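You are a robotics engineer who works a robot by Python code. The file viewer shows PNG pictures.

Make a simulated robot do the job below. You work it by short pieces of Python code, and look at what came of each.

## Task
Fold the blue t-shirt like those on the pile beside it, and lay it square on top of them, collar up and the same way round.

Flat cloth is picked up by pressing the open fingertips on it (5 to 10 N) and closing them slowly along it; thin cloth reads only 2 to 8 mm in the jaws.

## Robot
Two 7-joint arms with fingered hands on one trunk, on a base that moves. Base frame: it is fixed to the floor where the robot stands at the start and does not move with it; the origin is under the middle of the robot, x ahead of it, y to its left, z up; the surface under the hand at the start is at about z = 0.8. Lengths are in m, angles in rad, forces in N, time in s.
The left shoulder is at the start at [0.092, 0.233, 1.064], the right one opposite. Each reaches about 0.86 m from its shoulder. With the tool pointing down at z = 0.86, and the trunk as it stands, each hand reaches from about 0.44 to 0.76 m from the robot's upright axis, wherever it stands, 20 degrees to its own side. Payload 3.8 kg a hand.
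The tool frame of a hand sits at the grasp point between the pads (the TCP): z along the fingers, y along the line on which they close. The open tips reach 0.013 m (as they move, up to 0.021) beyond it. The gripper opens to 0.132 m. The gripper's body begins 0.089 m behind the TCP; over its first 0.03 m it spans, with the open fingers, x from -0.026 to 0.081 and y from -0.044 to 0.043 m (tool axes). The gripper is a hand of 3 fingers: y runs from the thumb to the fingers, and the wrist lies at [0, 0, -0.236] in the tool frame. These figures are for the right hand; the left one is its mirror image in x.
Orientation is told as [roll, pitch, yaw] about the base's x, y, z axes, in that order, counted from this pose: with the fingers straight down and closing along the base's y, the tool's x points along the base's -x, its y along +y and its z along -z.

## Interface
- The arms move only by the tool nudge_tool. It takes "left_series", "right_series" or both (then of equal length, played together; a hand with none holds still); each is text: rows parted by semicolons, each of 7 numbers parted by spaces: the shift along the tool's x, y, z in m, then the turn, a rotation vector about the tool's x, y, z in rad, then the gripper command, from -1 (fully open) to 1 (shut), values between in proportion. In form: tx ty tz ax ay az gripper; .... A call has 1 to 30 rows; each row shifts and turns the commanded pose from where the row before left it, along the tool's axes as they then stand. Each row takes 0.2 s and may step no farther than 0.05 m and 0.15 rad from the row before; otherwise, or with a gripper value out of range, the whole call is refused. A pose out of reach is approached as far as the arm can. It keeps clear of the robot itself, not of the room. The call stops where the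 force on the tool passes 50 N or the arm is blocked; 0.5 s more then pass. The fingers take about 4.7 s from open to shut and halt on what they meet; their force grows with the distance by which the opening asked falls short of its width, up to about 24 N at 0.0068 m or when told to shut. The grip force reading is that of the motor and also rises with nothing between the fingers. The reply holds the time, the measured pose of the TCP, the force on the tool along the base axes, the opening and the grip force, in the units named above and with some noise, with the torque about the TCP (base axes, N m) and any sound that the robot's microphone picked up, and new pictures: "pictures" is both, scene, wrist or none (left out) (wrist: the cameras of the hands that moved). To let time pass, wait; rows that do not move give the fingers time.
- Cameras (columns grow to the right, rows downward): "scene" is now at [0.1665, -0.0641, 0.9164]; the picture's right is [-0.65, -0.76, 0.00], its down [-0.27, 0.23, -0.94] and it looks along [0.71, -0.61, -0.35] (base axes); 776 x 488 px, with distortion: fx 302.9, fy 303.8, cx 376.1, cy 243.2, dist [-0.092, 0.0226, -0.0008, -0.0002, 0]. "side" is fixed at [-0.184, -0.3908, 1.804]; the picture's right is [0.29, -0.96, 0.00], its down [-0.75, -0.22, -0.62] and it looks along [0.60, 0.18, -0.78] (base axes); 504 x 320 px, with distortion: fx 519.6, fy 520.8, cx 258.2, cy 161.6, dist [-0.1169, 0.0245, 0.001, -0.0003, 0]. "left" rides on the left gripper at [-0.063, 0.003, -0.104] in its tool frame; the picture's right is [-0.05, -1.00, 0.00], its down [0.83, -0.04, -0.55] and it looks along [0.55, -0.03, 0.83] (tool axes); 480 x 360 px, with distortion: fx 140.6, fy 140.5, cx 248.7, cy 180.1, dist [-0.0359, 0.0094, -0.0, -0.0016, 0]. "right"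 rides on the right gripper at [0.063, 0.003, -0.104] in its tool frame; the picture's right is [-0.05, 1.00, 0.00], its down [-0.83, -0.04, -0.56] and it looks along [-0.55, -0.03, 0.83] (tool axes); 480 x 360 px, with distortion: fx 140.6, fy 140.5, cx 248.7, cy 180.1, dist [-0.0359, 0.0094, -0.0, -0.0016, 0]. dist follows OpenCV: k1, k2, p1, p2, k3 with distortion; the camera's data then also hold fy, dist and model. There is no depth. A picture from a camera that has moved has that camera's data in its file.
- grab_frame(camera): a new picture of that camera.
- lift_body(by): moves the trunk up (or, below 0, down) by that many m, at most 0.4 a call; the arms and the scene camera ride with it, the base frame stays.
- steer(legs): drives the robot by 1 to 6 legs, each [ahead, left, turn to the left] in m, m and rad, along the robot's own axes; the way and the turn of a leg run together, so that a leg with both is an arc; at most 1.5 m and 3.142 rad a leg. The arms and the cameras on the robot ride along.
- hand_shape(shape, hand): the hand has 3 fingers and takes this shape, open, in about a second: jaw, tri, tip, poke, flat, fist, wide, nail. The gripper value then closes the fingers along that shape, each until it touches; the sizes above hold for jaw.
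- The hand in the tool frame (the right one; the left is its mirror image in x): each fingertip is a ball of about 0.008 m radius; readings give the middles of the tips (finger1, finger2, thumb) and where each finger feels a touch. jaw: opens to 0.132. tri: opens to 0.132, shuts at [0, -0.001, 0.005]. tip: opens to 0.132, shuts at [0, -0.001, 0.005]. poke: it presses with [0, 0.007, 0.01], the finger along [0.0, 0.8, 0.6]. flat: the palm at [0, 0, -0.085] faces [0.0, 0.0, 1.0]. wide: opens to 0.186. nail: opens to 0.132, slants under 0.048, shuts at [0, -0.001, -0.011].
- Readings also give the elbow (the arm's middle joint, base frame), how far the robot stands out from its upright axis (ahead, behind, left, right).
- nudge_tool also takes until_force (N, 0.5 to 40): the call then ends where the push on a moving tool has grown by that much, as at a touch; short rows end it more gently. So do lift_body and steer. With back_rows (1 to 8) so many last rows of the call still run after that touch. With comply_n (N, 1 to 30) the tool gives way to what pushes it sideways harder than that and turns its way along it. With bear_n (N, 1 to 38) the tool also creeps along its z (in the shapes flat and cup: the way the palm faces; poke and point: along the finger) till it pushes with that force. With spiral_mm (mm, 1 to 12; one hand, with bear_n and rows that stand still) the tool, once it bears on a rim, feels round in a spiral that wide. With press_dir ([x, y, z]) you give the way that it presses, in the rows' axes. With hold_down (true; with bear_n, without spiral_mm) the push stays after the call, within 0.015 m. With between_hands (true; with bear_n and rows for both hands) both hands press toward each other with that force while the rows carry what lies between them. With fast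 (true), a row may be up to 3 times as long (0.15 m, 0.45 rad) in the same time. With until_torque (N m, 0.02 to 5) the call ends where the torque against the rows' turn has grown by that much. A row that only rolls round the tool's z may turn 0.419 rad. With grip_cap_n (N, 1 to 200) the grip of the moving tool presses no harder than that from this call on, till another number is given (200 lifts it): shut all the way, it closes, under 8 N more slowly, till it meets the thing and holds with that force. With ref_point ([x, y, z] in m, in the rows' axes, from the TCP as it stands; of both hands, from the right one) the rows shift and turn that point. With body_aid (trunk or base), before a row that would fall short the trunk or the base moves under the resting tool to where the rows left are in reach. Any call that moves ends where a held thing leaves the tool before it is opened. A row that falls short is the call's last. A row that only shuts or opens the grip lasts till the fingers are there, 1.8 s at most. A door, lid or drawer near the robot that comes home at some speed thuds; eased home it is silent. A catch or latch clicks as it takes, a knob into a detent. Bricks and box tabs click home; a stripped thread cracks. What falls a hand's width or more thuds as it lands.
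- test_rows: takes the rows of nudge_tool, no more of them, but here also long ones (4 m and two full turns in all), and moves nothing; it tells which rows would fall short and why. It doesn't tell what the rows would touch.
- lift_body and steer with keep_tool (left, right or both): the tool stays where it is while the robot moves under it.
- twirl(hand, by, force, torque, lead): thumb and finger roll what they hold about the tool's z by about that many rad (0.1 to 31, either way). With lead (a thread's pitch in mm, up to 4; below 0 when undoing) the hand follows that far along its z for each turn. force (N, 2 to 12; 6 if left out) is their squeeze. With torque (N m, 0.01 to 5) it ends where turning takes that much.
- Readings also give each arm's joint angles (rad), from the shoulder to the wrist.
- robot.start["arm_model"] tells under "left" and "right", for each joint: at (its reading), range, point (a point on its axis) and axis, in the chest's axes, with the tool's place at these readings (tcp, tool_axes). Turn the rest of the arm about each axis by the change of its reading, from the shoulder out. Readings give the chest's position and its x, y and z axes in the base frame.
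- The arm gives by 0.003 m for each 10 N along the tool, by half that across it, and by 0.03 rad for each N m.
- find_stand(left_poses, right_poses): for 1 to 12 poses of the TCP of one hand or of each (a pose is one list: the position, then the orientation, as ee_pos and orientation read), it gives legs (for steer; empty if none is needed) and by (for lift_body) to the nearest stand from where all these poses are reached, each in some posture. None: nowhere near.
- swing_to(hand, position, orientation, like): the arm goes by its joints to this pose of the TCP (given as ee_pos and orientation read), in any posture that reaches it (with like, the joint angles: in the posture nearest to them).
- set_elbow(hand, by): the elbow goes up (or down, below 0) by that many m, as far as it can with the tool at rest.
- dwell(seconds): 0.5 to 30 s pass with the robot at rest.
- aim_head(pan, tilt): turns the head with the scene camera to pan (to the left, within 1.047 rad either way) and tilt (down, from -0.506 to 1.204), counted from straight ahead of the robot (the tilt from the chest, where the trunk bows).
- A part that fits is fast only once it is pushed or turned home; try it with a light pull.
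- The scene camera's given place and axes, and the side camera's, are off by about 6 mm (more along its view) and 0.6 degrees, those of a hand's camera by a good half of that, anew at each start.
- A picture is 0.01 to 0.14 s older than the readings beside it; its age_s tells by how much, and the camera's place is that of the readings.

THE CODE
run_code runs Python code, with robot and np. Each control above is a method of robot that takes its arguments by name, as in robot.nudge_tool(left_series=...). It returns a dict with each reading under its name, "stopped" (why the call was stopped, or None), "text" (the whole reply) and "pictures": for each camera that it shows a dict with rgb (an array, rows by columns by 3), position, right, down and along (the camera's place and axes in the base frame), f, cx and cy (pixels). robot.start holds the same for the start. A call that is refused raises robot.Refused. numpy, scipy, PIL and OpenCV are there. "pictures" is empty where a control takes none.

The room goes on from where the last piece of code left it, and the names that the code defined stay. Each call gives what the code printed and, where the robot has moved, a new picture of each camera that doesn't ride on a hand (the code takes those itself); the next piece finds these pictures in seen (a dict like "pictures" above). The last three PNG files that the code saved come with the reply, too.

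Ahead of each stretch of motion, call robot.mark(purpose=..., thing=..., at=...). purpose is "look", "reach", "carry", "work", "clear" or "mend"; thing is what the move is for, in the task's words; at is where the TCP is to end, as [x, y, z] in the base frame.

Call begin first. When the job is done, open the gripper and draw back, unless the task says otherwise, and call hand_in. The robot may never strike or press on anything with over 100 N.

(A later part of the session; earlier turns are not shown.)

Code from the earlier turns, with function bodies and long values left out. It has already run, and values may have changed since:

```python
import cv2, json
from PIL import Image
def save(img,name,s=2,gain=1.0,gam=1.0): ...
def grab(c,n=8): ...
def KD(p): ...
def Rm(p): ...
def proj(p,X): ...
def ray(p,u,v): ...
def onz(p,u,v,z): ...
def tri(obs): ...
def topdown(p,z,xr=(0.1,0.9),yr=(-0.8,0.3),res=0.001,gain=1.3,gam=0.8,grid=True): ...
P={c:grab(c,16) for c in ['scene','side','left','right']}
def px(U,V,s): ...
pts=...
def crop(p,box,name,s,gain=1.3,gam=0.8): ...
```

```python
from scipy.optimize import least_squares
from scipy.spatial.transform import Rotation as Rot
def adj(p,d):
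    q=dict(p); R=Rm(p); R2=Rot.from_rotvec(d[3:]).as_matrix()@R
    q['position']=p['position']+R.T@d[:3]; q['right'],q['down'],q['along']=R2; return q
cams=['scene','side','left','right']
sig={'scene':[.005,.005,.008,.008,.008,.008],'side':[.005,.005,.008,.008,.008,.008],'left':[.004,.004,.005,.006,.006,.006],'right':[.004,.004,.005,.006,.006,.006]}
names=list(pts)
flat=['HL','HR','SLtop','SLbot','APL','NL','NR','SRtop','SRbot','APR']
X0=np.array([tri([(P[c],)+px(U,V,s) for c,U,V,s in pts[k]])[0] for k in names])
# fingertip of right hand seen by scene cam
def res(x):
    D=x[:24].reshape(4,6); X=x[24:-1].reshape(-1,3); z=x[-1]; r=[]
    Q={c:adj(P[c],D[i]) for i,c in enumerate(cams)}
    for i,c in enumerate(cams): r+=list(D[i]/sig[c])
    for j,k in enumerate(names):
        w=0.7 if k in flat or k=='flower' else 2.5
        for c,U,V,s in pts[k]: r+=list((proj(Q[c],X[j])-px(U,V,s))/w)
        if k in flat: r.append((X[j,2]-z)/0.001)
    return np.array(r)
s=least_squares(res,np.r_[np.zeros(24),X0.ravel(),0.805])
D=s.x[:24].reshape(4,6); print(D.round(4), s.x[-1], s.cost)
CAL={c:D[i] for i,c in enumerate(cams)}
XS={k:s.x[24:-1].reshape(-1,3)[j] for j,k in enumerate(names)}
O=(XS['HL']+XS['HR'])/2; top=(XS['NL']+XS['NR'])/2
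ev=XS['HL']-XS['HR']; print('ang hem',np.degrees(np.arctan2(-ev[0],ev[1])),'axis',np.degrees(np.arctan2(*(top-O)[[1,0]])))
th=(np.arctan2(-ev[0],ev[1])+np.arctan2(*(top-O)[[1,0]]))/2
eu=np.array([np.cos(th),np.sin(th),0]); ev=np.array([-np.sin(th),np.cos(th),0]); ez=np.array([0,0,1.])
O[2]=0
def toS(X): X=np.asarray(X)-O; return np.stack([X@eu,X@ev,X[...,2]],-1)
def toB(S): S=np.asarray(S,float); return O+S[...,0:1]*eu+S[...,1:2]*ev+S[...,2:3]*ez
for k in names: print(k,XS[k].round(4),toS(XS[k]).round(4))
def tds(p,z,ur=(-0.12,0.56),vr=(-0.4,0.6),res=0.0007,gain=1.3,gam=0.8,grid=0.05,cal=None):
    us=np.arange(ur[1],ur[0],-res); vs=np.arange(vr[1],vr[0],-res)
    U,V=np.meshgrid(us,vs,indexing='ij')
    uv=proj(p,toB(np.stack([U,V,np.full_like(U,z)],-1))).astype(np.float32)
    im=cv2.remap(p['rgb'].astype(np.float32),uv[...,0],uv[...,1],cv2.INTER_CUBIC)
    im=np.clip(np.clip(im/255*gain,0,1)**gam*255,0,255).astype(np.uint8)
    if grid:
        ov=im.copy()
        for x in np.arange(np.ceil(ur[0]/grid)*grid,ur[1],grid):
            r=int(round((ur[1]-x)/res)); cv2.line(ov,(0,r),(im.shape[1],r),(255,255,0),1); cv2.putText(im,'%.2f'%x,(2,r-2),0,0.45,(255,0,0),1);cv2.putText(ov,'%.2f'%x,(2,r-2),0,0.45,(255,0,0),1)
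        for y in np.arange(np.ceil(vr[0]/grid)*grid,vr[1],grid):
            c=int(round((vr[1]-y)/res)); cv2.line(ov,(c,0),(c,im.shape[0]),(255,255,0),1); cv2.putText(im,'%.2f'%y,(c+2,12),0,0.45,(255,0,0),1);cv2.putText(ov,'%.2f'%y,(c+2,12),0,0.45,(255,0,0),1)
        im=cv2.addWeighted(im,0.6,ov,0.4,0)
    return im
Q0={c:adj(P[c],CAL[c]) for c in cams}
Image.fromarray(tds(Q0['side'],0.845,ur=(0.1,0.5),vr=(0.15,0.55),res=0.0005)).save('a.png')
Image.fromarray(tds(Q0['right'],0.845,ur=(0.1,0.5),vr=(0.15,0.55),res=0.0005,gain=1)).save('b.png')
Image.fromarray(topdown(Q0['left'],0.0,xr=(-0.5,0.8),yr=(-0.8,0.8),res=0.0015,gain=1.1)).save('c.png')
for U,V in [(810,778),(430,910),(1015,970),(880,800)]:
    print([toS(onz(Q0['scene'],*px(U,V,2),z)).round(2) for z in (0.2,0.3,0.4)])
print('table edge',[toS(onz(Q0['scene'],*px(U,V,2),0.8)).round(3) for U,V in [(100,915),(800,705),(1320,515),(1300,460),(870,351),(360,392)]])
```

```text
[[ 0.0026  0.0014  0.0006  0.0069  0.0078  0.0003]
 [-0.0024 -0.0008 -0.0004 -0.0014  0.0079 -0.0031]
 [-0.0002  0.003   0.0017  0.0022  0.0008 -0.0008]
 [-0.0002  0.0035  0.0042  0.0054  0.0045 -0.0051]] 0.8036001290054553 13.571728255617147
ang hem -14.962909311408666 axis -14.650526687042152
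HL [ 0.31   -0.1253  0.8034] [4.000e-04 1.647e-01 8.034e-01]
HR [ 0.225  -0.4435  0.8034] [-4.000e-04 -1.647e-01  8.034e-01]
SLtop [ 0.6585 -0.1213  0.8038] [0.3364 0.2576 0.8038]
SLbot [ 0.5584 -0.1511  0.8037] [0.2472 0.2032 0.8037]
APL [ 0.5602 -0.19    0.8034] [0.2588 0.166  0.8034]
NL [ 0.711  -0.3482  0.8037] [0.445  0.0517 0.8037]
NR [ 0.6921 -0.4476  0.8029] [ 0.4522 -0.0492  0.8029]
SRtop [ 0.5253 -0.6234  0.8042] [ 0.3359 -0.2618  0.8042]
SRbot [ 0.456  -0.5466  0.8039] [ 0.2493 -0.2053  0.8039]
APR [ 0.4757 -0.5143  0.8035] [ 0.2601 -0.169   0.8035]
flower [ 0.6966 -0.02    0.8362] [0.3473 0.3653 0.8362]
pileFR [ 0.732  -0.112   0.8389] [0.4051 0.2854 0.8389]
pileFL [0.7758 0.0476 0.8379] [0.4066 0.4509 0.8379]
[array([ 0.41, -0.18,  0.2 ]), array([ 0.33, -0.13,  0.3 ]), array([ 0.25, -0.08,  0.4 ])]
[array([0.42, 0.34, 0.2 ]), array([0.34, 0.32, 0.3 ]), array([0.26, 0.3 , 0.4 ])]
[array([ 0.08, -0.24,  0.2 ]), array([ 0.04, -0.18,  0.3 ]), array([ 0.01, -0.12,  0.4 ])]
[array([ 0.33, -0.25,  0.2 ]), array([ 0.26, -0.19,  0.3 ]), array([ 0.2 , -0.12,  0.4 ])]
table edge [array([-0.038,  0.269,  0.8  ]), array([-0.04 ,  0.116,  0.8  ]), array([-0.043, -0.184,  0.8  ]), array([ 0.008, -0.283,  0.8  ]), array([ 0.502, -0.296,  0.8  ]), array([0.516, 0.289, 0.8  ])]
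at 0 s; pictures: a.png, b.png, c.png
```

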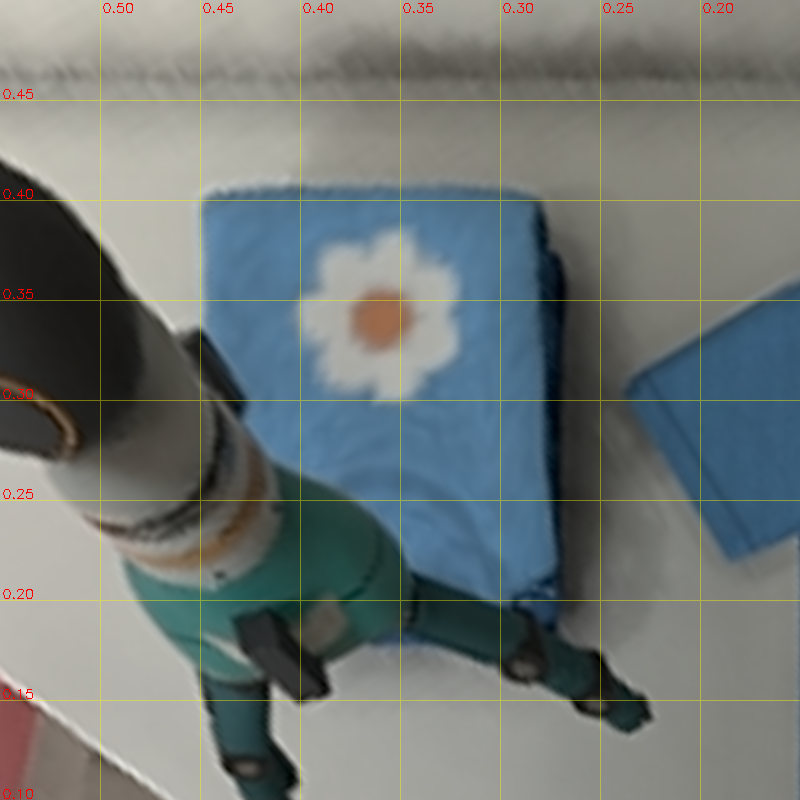

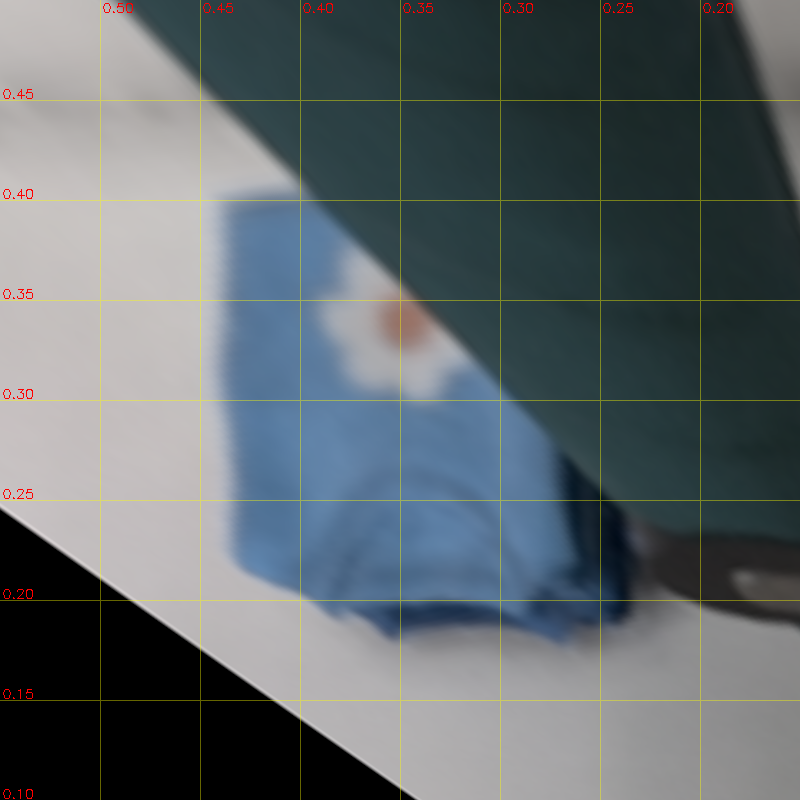

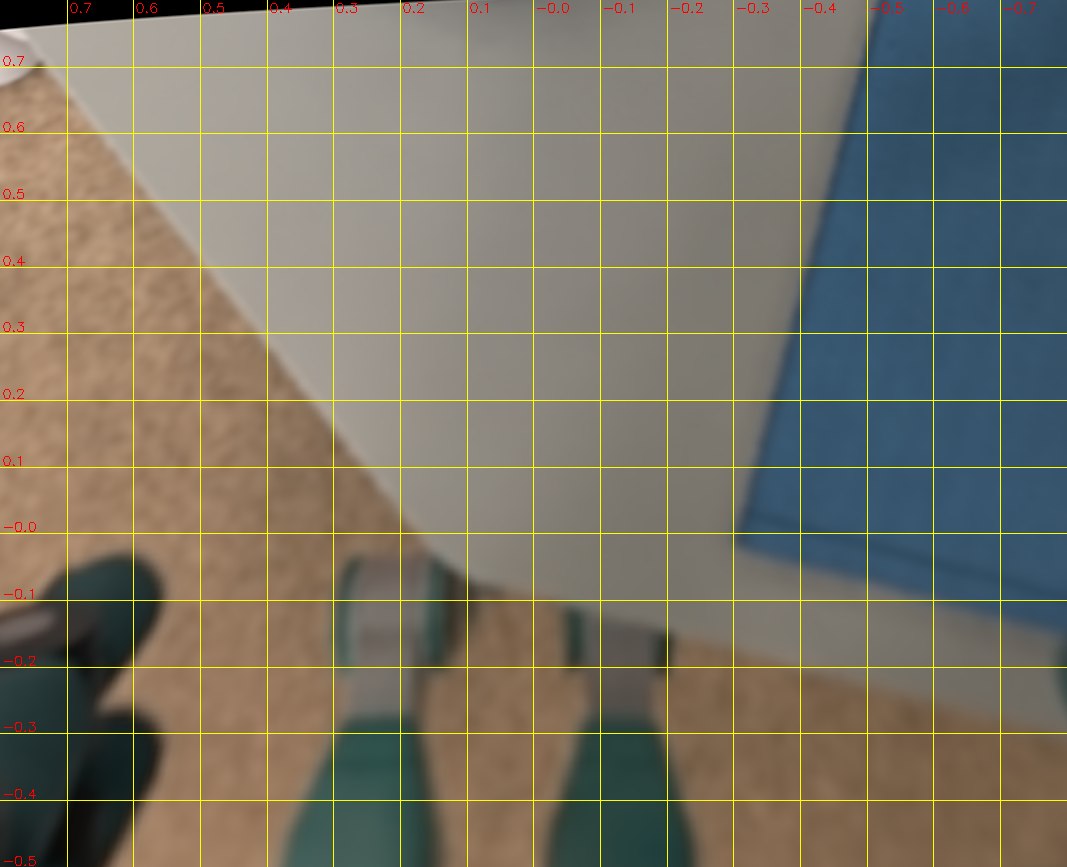

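```python
AM=robot.start['arm_model']
R0=np.diag([-1.,1,-1])
def ori2R(o): return Rot.from_euler('xyz',o).as_matrix()@R0
def R2ori(R): return Rot.from_matrix(R@R0.T).as_euler('xyz')
def fk(h,q,full=False):
    m=AM[h]; R=np.eye(3); t=np.zeros(3); pts_=[];ax=[]
    for i in range(7):
        a=np.array(m['axis'][i]); a/=np.linalg.norm(a); p=np.array(m['point'][i])
        pts_.append(R@p+t); ax.append(R@a)
        Ri=Rot.from_rotvec(a*(q[i]-m['at'][i])).as_matrix()
        t=R@(p-Ri@p)+t; R=R@Ri
    P_=R@np.array(m['tcp'])+t; RR=R@np.array(m['tool_axes']).T
    return (P_,RR,np.array(pts_),np.array(ax)) if full else (P_,RR)
st=robot.start
Cp=np.array(st['chest position']); CR=np.array(st['chest axes']).T
for h in ['left','right']:
    p_,R_,pp,ax=fk(h,st[h+'_joint angles'],True); print(CR@p_+Cp,R2ori(CR@R_)); print((pp@CR.T+Cp).round(3))
def pose(u,v,z,yaw=0,tv=0,tu=0):
    # yaw rel. to shirt; tv: fingers point toward +v ; tu: fingers point toward +u
    R=Rot.from_rotvec(ev*(-tu)).as_matrix()@Rot.from_rotvec(eu*tv).as_matrix()@Rot.from_rotvec(ez*(th+yaw)).as_matrix()@R0
    return toB([u,v,z]),R
def pl(P_): return [float(x) for x in P_[0]]+[float(x) for x in R2ori(P_[1])]
z=0.815
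L=[pose(.30,.22,z),pose(.30,.08,.92),pose(.30,-.05,z+.01,tv=.4),pose(.03,-.15,z),pose(.03,-.02,z+.01,tv=-.4)]
Rr=[pose(.03,.15,z),pose(.03,.02,z+.01,tv=.4),pose(.30,-.22,z),pose(.30,-.08,.92),pose(.30,.05,z+.01,tv=-.4)]
for nm,(a,b) in {'both':(L,Rr),'leftfold':(L[:3],Rr[:2]),'rightfold':(L[3:],Rr[2:])}.items():
    r=robot.find_stand(left_poses=[pl(x) for x in a],right_poses=[pl(x) for x in b]); print(nm,r)
```

```text
[ 0.37053788 -0.0586876   1.00075207] [3.86927947e-04 6.09832630e-03 8.28899782e-05]
[[ 0.064  0.174  1.042]
 [ 0.092  0.233  1.065]
 [ 0.183  0.242  1.098]
 [ 0.394  0.234  1.182]
 [ 0.405  0.139  1.207]
 [ 0.372 -0.059  1.237]
 [ 0.372 -0.059  1.182]]
[ 0.37214144 -0.44050663  1.00153184] [ 0.00149269 -0.00335394 -0.00188596]
[[ 0.064 -0.174  1.042]
 [ 0.084 -0.24   1.042]
 [ 0.073 -0.316  1.1  ]
 [ 0.077 -0.495  1.24 ]
 [ 0.176 -0.493  1.252]
 [ 0.371 -0.441  1.238]
 [ 0.371 -0.441  1.183]]
both {'stopped': None, 'text': 'legs: None\nby: None', 'legs': None, 'by': None, 'pictures': {}}
leftfold {'stopped': None, 'text': 'legs: [[-0.075, -0.075, 0.0], [0.0, 0.0, -1.047]]\nby: 0.0', 'legs': [[-0.075, -0.075, 0.0], [0.0, 0.0, -1.047]], 'by': 0.0, 'pictures': {}}
rightfold {'stopped': None, 'text': 'legs: [[0.0, -0.15, 0.0]]\nby: 0.0', 'legs': [[0.0, -0.15, 0.0]], 'by': 0.0, 'pictures': {}}
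at 0 s; pictures: scene, side
```

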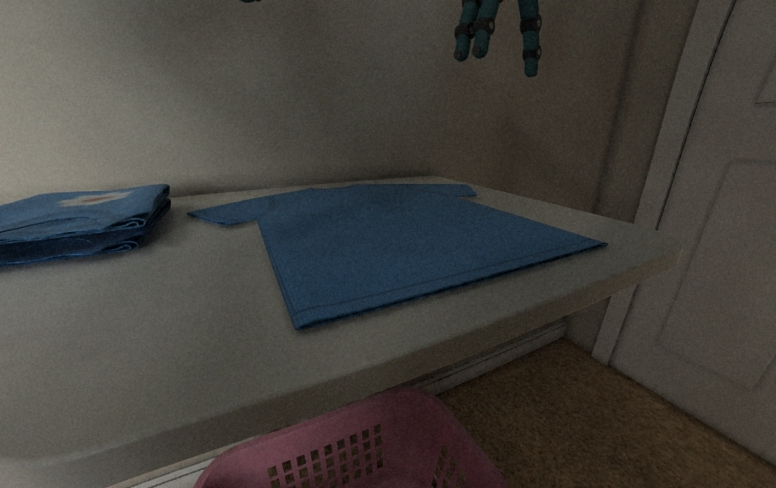

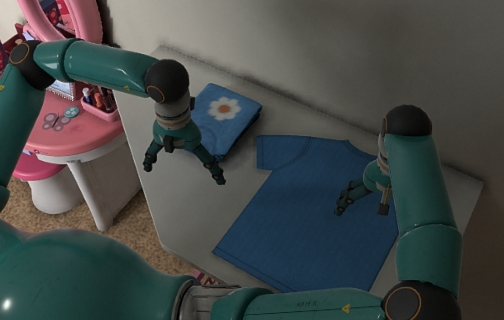

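```python
def rowstr(rows): return '; '.join(' '.join('%.5f'%x for x in r) for r in rows)
def rel(A,B):
    return list(A[1].T@(B[0]-A[0]))+list(Rot.from_matrix(A[1].T@B[1]).as_rotvec())
state=robot.start
def cur(h,s=None):
    s=s or state
    return np.array(s[h+'_ee_pos'],float),ori2R(s[h+'_orientation'])
def virt(Pz,stand,s=None):
    # pose as it would be relative to the robot now, if the robot stood at stand=(u,v,heading rel shirt)
    s=s or state
    x,y,hd=s['robot x, y, heading']
    b=toB([stand[0],stand[1],0]); Rz=Rot.from_rotvec(ez*(hd-(th+stand[2]))).as_matrix()
    return Rz@(Pz[0]-b)+np.array([x,y,0]),Rz@Pz[1]
def trows(h,poses,stand=None):
    A=cur(h); rows=[]
    for B in poses:
        if stand is not None: B=virt(B,stand)
        rows.append(rel(A,B)+[-1]); A=B
    return rows
def test(Lp=None,Rp=None,stand=None):
    kw={}
    if Lp: kw['left_series']=rowstr(trows('left',Lp,stand))
    if Rp: kw['right_series']=rowstr(trows('right',Rp,stand))
    return robot.test_rows(**kw)
import time
t=time.time()
r=test(Lp=L[:3],stand=(-0.33,0,0)); print(r, time.time()-t)
r=test(Rp=Rr[:2],stand=(-0.33,0,0)); print(r['text'])
r=test(Lp=L[3:],stand=(-0.33,0,0)); print(r['text'])
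r=test(Rp=Rr[2:],stand=(-0.33,0,0)); print(r['text'])
```

```text
{'stopped': None, 'text': 'left hand would fall short: row 3 (row 3: the arm is stretched; short by 0.047 m and 0.122 rad; no clear posture reaches the last pose from here; it does with the base 0.1 m ahead and 0.0 to the left; it does with the tool turned by [0.0, -0.489, -0.209] rad about the base axes; with body_aid the robot looks for a place from which the rows are in reach)\nleft fingertips at the last pose, as now bent (base frame): [[0.643, 0.017, 0.849], [0.619, 0.017, 0.849], [0.631, -0.121, 0.792]]', 'left hand would fall short': 'row 3 (row 3: the arm is stretched; short by 0.047 m and 0.122 rad; no clear posture reaches the last pose from here; it does with the base 0.1 m ahead and 0.0 to the left; it does with the tool turned by [0.0, -0.489, -0.209] rad about the base axes; with body_aid the robot looks for a place from which the rows are in reach)', 'left fingertips at the last pose, as now bent (base frame)': [[0.643, 0.017, 0.849], [0.619, 0.017, 0.849], [0.631, -0.121, 0.792]], 'pictures': {}} 0.20250725746154785
right hand would fall short: row 1, 2 (row 1: the arm would meet the other arm; short by 0.307 m and 0.0 rad; the last pose is in reach with the trunk moved by 0.05 m; with body_aid the robot looks for a place from which the rows are in reach)
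right fingertips at the last pose, as now bent (base frame): [[0.349, 0.087, 0.849], [0.373, 0.087, 0.849], [0.361, -0.051, 0.792]]
every row is in reach
left fingertips at the last pose, as now bent (base frame): [[0.373, 0.043, 0.792], [0.349, 0.043, 0.792], [0.361, -0.094, 0.85]]
right hand would fall short: row 3 (row 3: the arm would meet the other arm; short by 0.072 m and 0.175 rad; no clear posture reaches the last pose from here; it does with the base 0.071 m ahead and 0.071 to the left; it does with the tool turned by [0.367, -0.349, 0.14] rad about the base axes; with body_aid the robot looks for a place from which the rows are in reach)
right fingertips at the last pose, as now bent (base frame): [[0.619, 0.113, 0.792], [0.643, 0.113, 0.792], [0.631, -0.024, 0.851]]
at 0 s; pictures: scene, side
```

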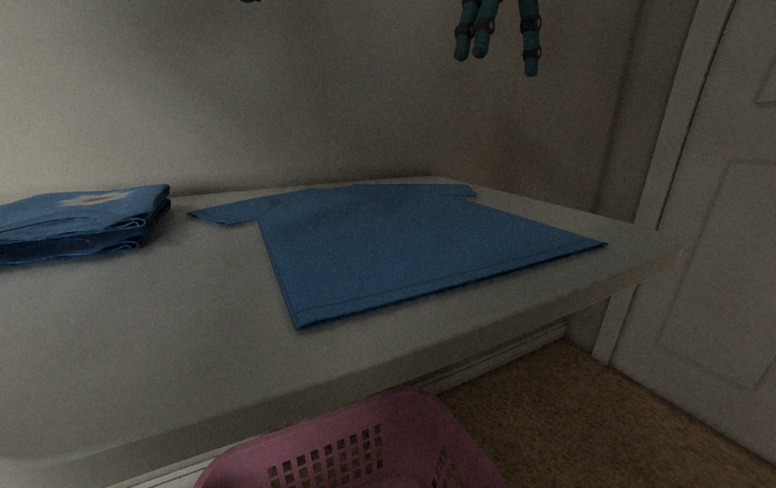

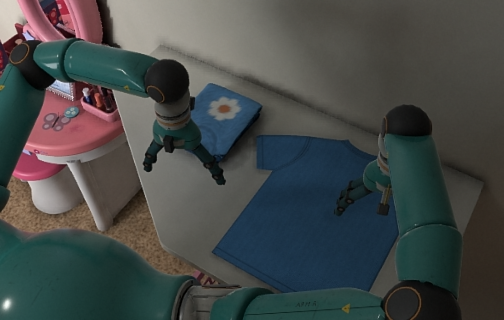

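```python
ZT=0.80
MS=np.stack([eu,ev,ez],1)  # shirt->base
def frame(r,tilt):
    # r: ridge direction (shirt frame, approx +u) ; tool x=-r ; tool z as far down as possible, then turned about r by tilt (fingers toward +v)
    r=np.array(r,float); r/=np.linalg.norm(r)
    zt=np.array([0,0,-1.]); zt-=r*(zt@r); zt/=np.linalg.norm(zt)
    zt=Rot.from_rotvec(r*tilt).apply(zt)
    xt=-r; yt=np.cross(zt,xt)
    return MS@np.stack([xt,yt,zt],1)
def sidefold(s,n=8,tiltH=0.6,tiltS=0.6,beta=0.45,fw=0.25):
    H=[];S_=[]
    for f in np.linspace(0,1,n+1):
        ph=np.pi*f; e=(1-np.cos(ph))/2
        H.append((toB([0.03,s*(0.114+(0.052-0.114)*e),0.815+0.02*np.sin(ph)+0.012*f]),frame([1,0,0],s*tiltH*f)))
        r=[np.cos(beta),s*np.sin(beta)*np.cos(ph)*(1-0.5*f),np.sin(beta)*np.sin(ph)*0.7+fw*f]
        S_.append((toB([0.333,s*(0.195+(-0.028-0.195)*e),0.815+0.08*np.sin(ph)+0.012*f]),frame(r,s*tiltS*f)))
    for T in (H,S_):
        T.append((T[-1][0]-s*0.045*ev+0.005*ez,T[-1][1]))
        T.insert(0,(T[0][0]+0.10*ez,T[0][1]))
    return H,S_
def ok(r): return 'fall short' not in r['text']
def short(r): return ' | '.join(k[:1]+':'+r[k][:95] for k in r if 'fall short' in k) or 'OK'
HLf,SLf=sidefold(1,4); HRf,SRf=sidefold(-1,4)
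t=time.time()
for ub in (-0.30,-0.35):
  for vb in (0.0,0.07,0.14):
    for hd in (0,-0.3,-0.6):
        print(ub,vb,hd,short(test(Lp=SLf,Rp=HLf,stand=(ub,vb,hd))))
print(time.time()-t)
```

```text
-0.3 0.0 0 l:row 7 (row 7: the arm is stretched; short by 0.009 m and 0.0 rad; the last pose is in reach wit | r:row 1 (row 1: joint 1, 7 at its end (1 is at the shoulder); short by 0.152 m and 0.017 rad; the
-0.3 0.0 -0.3 OK
-0.3 0.0 -0.6 r:row 1 (row 1: the arm would meet the other arm; short by 0.031 m and 0.017 rad; the last pose i
-0.3 0.07 0 l:row 6, 7 (row 6: the arm is stretched; short by 0.022 m and 0.07 rad; no clear posture reaches  | r:row 1, 2, 3, 4, 7 (row 1: joint 1, 7 at its end (1 is at the shoulder); short by 0.099 m and 0.
-0.3 0.07 -0.3 OK
-0.3 0.07 -0.6 OK
-0.3 0.14 0 l:row 5, 6, 7 (row 5: the arm is stretched; short by 0.009 m and 0.017 rad; no clear posture reac | r:row 1, 2, 3, 4 (row 1: joint 1, 7 at its end (1 is at the shoulder); short by 0.048 m and 0.017
-0.3 0.14 -0.3 l:row 6, 7 (row 6: the arm is stretched; short by 0.004 m and 0.017 rad; no clear posture reaches
-0.3 0.14 -0.6 OK
-0.35 0.0 0 l:row 6, 7 (row 6: the arm is stretched; short by 0.016 m and 0.052 rad; no clear posture reaches
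-0.35 0.0 -0.3 OK
-0.35 0.0 -0.6 OK
-0.35 0.07 0 l:row 6, 7 (row 6: the arm is stretched; short by 0.059 m and 0.192 rad; no clear posture reaches
-0.35 0.07 -0.3 l:row 7 (row 7: the arm is stretched; short by 0.024 m and 0.0 rad; the last pose is in reach wit
-0.35 0.07 -0.6 OK
-0.35 0.14 0 l:row 5, 6, 7 (row 5: the arm is stretched; short by 0.066 m and 0.157 rad; no clear posture reac
-0.35 0.14 -0.3 l:row 6, 7 (row 6: the arm is stretched; short by 0.033 m and 0.105 rad; no clear posture reaches
-0.35 0.14 -0.6 OK
5.360031604766846
at 0 s; pictures: scene, side
```

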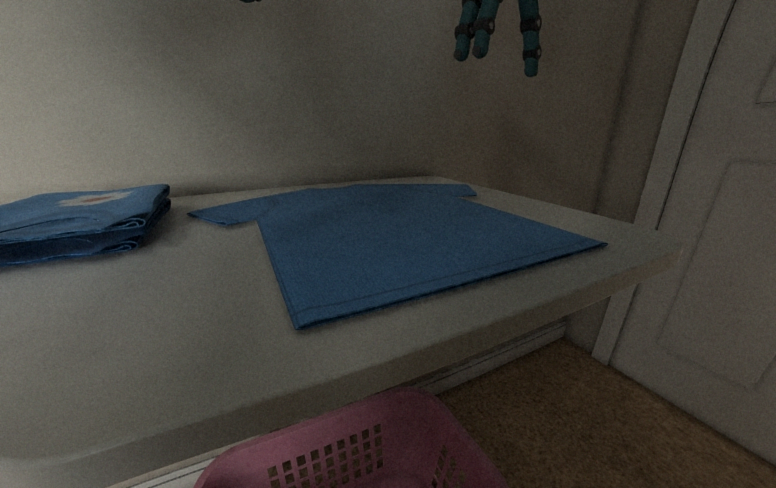

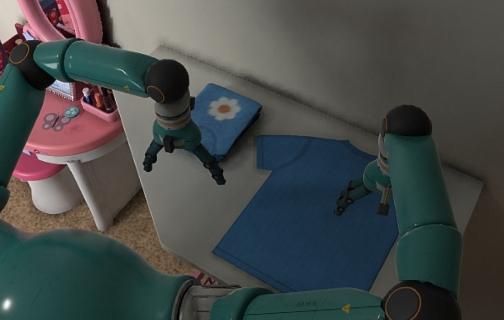

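```python
print('door floor line',[toS(onz(Q0['scene'],*px(U,V,2),0.0)).round(2) for U,V in [(1130,680),(1215,730),(1552,935)]])
print('right cam floor',[toS(onz(Q0['right'],*px(U,V,2.5),0.0)).round(2) for U,V in [(268,300),(245,215),(165,5)]])
print('left cam floor',[toS(onz(Q0['left'],*px(U,V,2.5),0.0)).round(2) for U,V in [(770,502),(732,600),(718,572),(935,570),(185,385),(270,580),(245,60)]])
for ub in (-0.30,-0.34):
  for vb in (0.0,0.05,0.10):
    for hd in (0.15,0.3,0.45):
        print(ub,vb,hd,short(test(Rp=SRf,Lp=HRf,stand=(ub,vb,hd))))
```

```text
door floor line [array([ 0.47, -1.1 ,  0.  ]), array([ 0.28, -1.11,  0.  ]), array([-0.18, -1.11,  0.  ])]
right cam floor [array([ 0.49, -1.14,  0.  ]), array([ 0.27, -1.12,  0.  ]), array([-0.08, -1.12,  0.  ])]
left cam floor [array([-0.67, -0.64,  0.  ]), array([-1.36, -0.83,  0.  ]), array([-1.17, -0.64,  0.  ]), array([-0.83, -1.72,  0.  ]), array([-0.81,  1.56,  0.  ]), array([-1.96,  1.54,  0.  ]), array([0.12, 1.14, 0.  ])]
-0.3 0.0 0.15 OK
-0.3 0.0 0.3 OK
-0.3 0.0 0.45 OK
-0.3 0.05 0.15 OK
-0.3 0.05 0.3 OK
-0.3 0.05 0.45 OK
-0.3 0.1 0.15 OK
-0.3 0.1 0.3 OK
-0.3 0.1 0.45 l:row 2 (row 2: joint 2 at its end (1 is at the shoulder); short by 0.005 m and 0.0 rad; another 
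-0.34 0.0 0.15 OK
-0.34 0.0 0.3 OK
-0.34 0.0 0.45 OK
-0.34 0.05 0.15 OK
-0.34 0.05 0.3 OK
-0.34 0.05 0.45 OK
-0.34 0.1 0.15 OK
-0.34 0.1 0.3 OK
-0.34 0.1 0.45 l:row 1, 2, 3 (row 1: joint 2 at its end (1 is at the shoulder); short by 0.008 m and 0.017 rad;
at 0 s; pictures: scene, side
```

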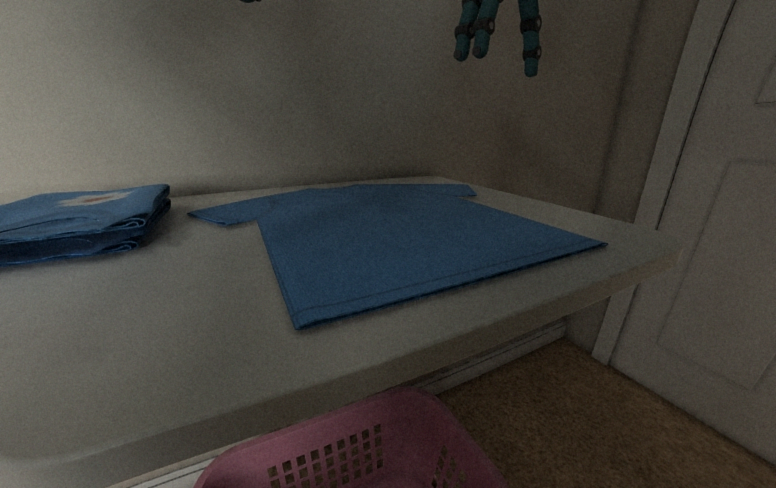

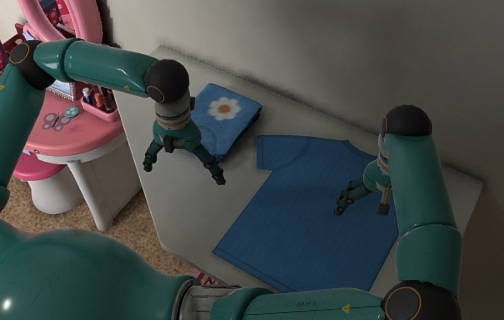

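```python
def view(p,look,f=600,W=1000,H=800,gain=1.2,gam=0.8,up=(0,0,1)):
    a=np.array(look,float)-p['position']; a/=np.linalg.norm(a)
    r=np.cross(a,up); r/=np.linalg.norm(r); d=np.cross(a,r)
    U,V=np.meshgrid(np.arange(W)-W/2,np.arange(H)-H/2)
    X=p['position']+a+U[...,None]/f*r+V[...,None]/f*d
    uv=proj(p,X).astype(np.float32)
    im=cv2.remap(p['rgb'].astype(np.float32),uv[...,0],uv[...,1],cv2.INTER_CUBIC)
    return np.clip(np.clip(im/255*gain,0,1)**gam*255,0,255).astype(np.uint8)
Image.fromarray(view(Q0['left'],toB([-0.7,-0.3,0.5]),f=500)).save('a.png')
```

```text
at 0 s; pictures: a.png
```

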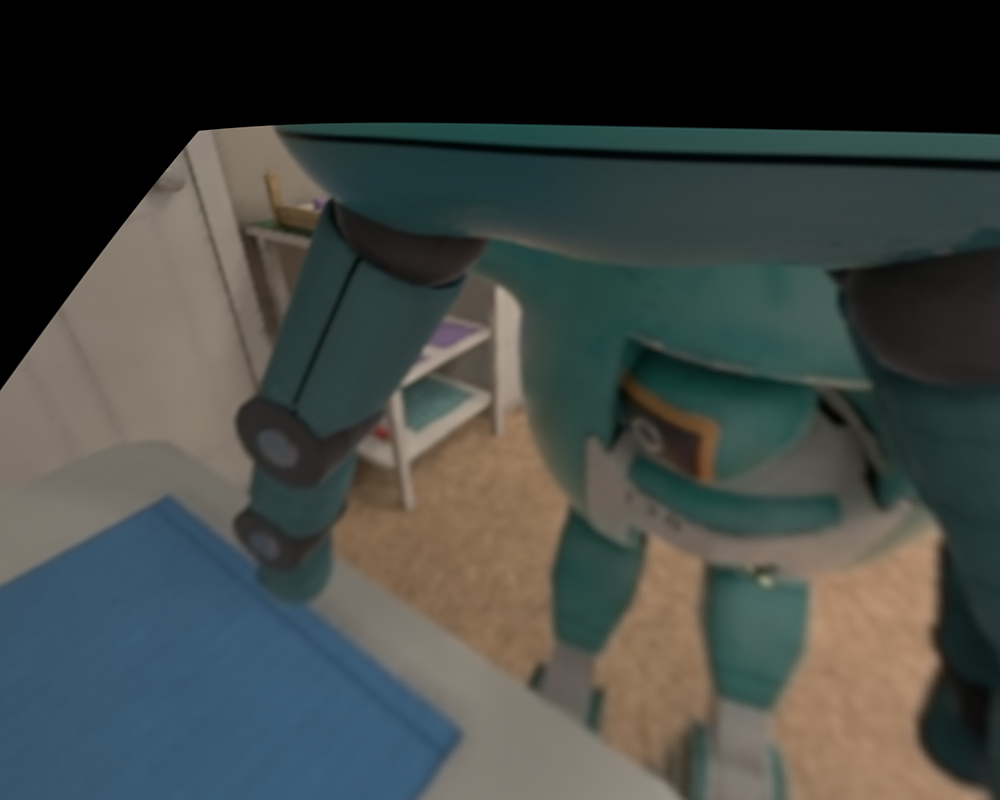

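```python
def brief(r):
    for h in ('left','right'):
        p_,R_=cur(h,r)
        print(h,'S',toS(p_).round(4),'z-axis',(MS.T@R_[:,2]).round(2),'y-axis',(MS.T@R_[:,1]).round(2),'F',(MS.T@np.array(r[h+'_wrist_force'])).round(1),'w',r[h+'_width'],'gf',r[h+'_grasp_force'])
    x,y,hd=r['robot x, y, heading']
    print('t',r['clock'],'stopped',r['stopped'],'stand',toS(np.array([x,y,0]))[:2].round(3),round(hd-th,3),'chest',r['chest position'])
def leg_to(stand):
    x,y,hd=state['robot x, y, heading']; b=toB([stand[0],stand[1],0]); d=b[:2]-[x,y]
    c,s_=np.cos(hd),np.sin(hd)
    return [float(c*d[0]+s_*d[1]),float(-s_*d[0]+c*d[1]),float(th+stand[2]-hd)]
lg=leg_to((-0.32,0.04,0.258)); lg[2]=0.0; print(lg)
robot.mark(purpose='reach',thing='blue t-shirt, right sleeve and hem corner',at=[float(x) for x in toB([0.32,-0.21,0.815])])
state=robot.steer(legs=[lg]); brief(state); print(state['text'])
```

```text
[-0.03211152952352105, -0.16130495255694025, 0.0]
left S [0.0518 0.0787 1.0002] z-axis [-0.01  0.   -1.  ] y-axis [-0.26  0.97  0.  ] F [-0.2 -0.6 -0.2] w 0.132 gf 0.0
right S [ 0.1516 -0.29    1.001 ] z-axis [ 0.  0. -1.] y-axis [-0.26  0.97  0.  ] F [-0.1  0.2 -0.2] w 0.132 gf 0.0
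t 1.9 stopped None stand [-0.321  0.042] 0.255 chest [0.013, -0.1634, 1.0516]
clock: 1.9
left_ee_pos: [0.3377, -0.2216, 1.0002]
left_orientation: [0.002, 0.005, 0.001]
left_wrist_force: [-0.3, -0.5, -0.2]
left_moment: [0.06, -0.05, 0.0]
left_width: 0.132
left_grasp_force: 0.0
left_shape: jaw
left_fingertips: [[-0.012, 0.0739, 0.0053], [0.0116, 0.0739, 0.0048], [0.0002, -0.0751, 0.0042]]
left_joint angles: [2.384, 0.618, -1.164, 1.768, -1.171, 1.719, 0.169]
left_elbow: [0.3608, 0.0733, 1.1811]
right_ee_pos: [0.3399, -0.6035, 1.001]
right_orientation: [0.004, -0.004, 0.0]
right_wrist_force: [-0.1, 0.2, -0.2]
right_moment: [-0.05, -0.01, 0.0]
right_width: 0.132
right_grasp_force: 0.0
right_shape: jaw
right_fingertips: [[0.0115, 0.0742, 0.0046], [-0.0122, 0.0741, 0.0058], [0.0001, -0.0754, 0.0043]]
right_joint angles: [1.061, 2.332, -0.473, 1.932, -0.904, 1.497, 1.834]
right_elbow: [0.0451, -0.657, 1.2399]
trunk travel left (down, up): [-0.352, 0.129]
robot x, y, heading: [-0.0321, -0.1615, -0.003]
stands out: [0.46, 0.28, 0.31, 0.57]
chest position: [0.013, -0.1634, 1.0516]
chest axes: [[0.8758, 0.0022, -0.4826], [-0.0017, 1.0, 0.0016], [0.4826, -0.0006, 0.8758]]
head pan, tilt: [-0.709, 0.358]
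at 2 s; pictures: scene, side
```

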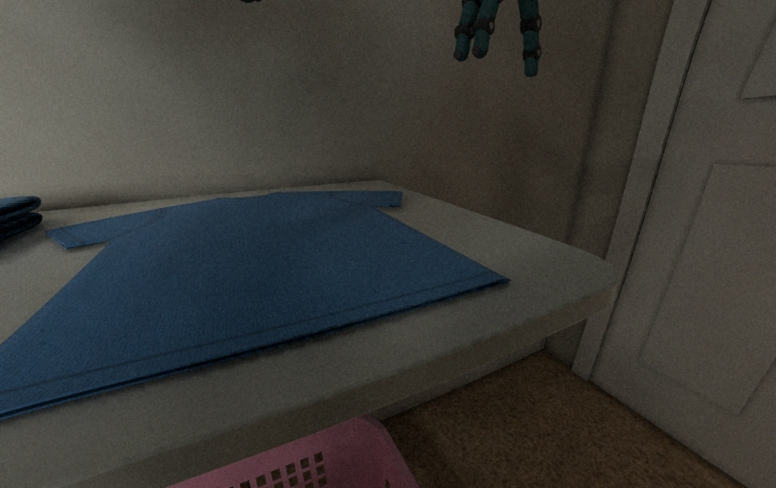

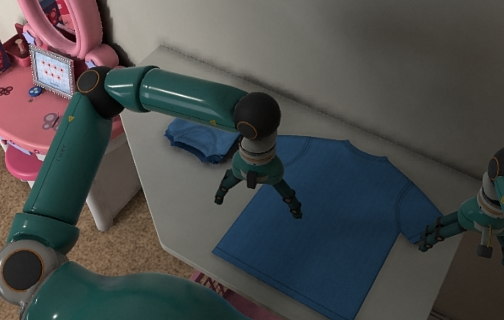

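```python
from scipy.spatial.transform import Slerp
from scipy.interpolate import CubicSpline, PchipInterpolator
def G(w): return float(np.clip(1-w/0.066,-1,1))
def path(way,n,ease=True):
    # way: list of poses (first = present), returns n poses along a smooth curve
    Pp=np.array([w[0] for w in way]); Rs=Rot.from_matrix(np.array([w[1] for w in way]))
    d=np.linalg.norm(np.diff(Pp,axis=0),axis=1)+0.15*np.array([(Rs[i].inv()*Rs[i+1]).magnitude() for i in range(len(way)-1)])+1e-5
    k=np.r_[0,np.cumsum(d)]/d.sum()
    t=np.arange(1,n+1)/n
    if ease: t=0.5*t+0.5*(t*t*(3-2*t))
    t=np.clip(t,0,k[-1]); k[-1]=max(k[-1],t[-1])
    Pi=PchipInterpolator(k,Pp)(t); Ri=Slerp(k,Rs)(t).as_matrix()
    return [(Pi[i],Ri[i]) for i in range(n)]
def series(h,poses,g,start=None):
    A=start or cur(h); rows=[]
    g=np.broadcast_to(g,(len(poses),))
    for B,gi in zip(poses,g):
        rows.append(rel(A,B)+[gi]); A=B
    return rowstr(rows)
def go(Lp=None,Rp=None,Lg=None,Rg=None,dry=False,Ls=None,Rs=None,**kw):
    global state
    a={}
    if Lp is not None: a['left_series']=series('left',Lp,Lg,Ls)
    if Rp is not None: a['right_series']=series('right',Rp,Rg,Rs)
    t=robot.test_rows(**a)
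    if dry or not ok(t):
        print('TEST',t['text']); 
        if dry or not kw.pop('force',False): return None
    kw.pop('force',None)
    state=robot.nudge_tool(**a,**kw); brief(state); return state
def cam(c,n=8): return adj(grab(c,n),CAL[c])
s=-1
rS=np.array([0.85,s*0.526,0]); nS=np.array([-0.526,s*0.85,0])
cuff=np.array([0.3359,-0.2618,0])*0.62+np.array([0.2493,-0.2053,0])*0.38
W0=0.040; half=(W0+0.017)/2
gS=cuff-nS*(0.007+half); gH=np.array([0.024,s*(0.1655-0.007-half),0]); print(gS,gH)
RS=frame(rS,0); RH=frame([1,0,0],0)
Lp=path([cur('left'),(toB(gH+[0,0.04,0.91]),RH),(toB(gH+[0,0,0.86]),RH)],16)
Rp=path([cur('right'),(toB(gS+[-0.02,0,0.91]),RS),(toB(gS+[0,0,0.86]),RS)],16)
robot.mark(purpose='reach',thing='blue t-shirt, right sleeve and hem corner',at=[float(x) for x in toB(gS+[0,0,0.815])])
r=go(Lp,Rp,G(W0),G(W0))
print(state['text'])
C={c:cam(c) for c in cams}
Image.fromarray(tds(C['left'],0.8036,ur=(-0.06,0.14),vr=(-0.25,0.0),res=0.0003,grid=0.02,gain=1.1)).save('a.png')
Image.fromarray(tds(C['right'],0.8036,ur=(0.2,0.48),vr=(-0.32,-0.04),res=0.0003,grid=0.02,gain=1.1)).save('b.png')
save(C['scene']['rgb'],'c.png',2,2.0)
```

```text
[ 0.321665 -0.210155  0.      ] [ 0.024 -0.13   0.   ]
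left S [ 0.0239 -0.1291  0.8605] z-axis [-0. -0. -1.] y-axis [-0.  1.  0.] F [-0.1  0.1  0.1] w 0.0396 gf 0.0
right S [ 0.3219 -0.2089  0.8604] z-axis [-0. -0. -1.] y-axis [ 0.53  0.85 -0.  ] F [-0.8 -0.8  0.1] w 0.0392 gf 0.1
t 5.6 stopped None stand [-0.321  0.042] 0.255 chest [0.0135, -0.162, 1.0512]
clock: 5.6
left_ee_pos: [0.2576, -0.4153, 0.8605]
left_orientation: [0.0, 0.005, -0.256]
left_wrist_force: [-0.1, 0.1, 0.1]
left_moment: [-0.02, -0.01, 0.0]
left_width: 0.0396
left_grasp_force: 0.0
left_shape: jaw
left_fingertips: [[-0.012, 0.0278, 0.0052], [0.0123, 0.0273, 0.0052], [0.0, -0.029, 0.0038]]
left_joint angles: [2.365, -0.045, -1.339, 1.316, -1.388, 1.506, 0.03]
left_elbow: [0.315, -0.1223, 1.1111]
right_ee_pos: [0.5253, -0.5687, 0.8604]
right_orientation: [-0.003, 0.0, -0.815]
right_wrist_force: [-1.0, -0.6, 0.1]
right_moment: [0.1, -0.15, 0.0]
right_width: 0.0392
right_grasp_force: 0.1
right_shape: jaw
right_fingertips: [[0.0125, 0.0281, 0.0053], [-0.0114, 0.0279, 0.0051], [0.0007, -0.0291, 0.0038]]
right_joint angles: [-0.529, 2.498, 0.641, 1.295, -0.843, 1.185, 2.559]
right_elbow: [0.2431, -0.5949, 1.191]
left joints allow a turn about the tool's z of: [2.967, -3.316]
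right joints allow a turn about the tool's z of: [0.524, -5.585]
trunk travel left (down, up): [-0.352, 0.129]
robot x, y, heading: [-0.0321, -0.1615, -0.003]
stands out: [0.62, 0.28, 0.32, 0.51]
chest position: [0.0135, -0.162, 1.0512]
chest axes: [[0.8756, 0.0015, -0.483], [-0.0017, 1.0, 0.0], [0.483, 0.0008, 0.8756]]
head pan, tilt: [-0.709, 0.358]
at 6 s; pictures: scene, side, a.png, b.png, c.png
```

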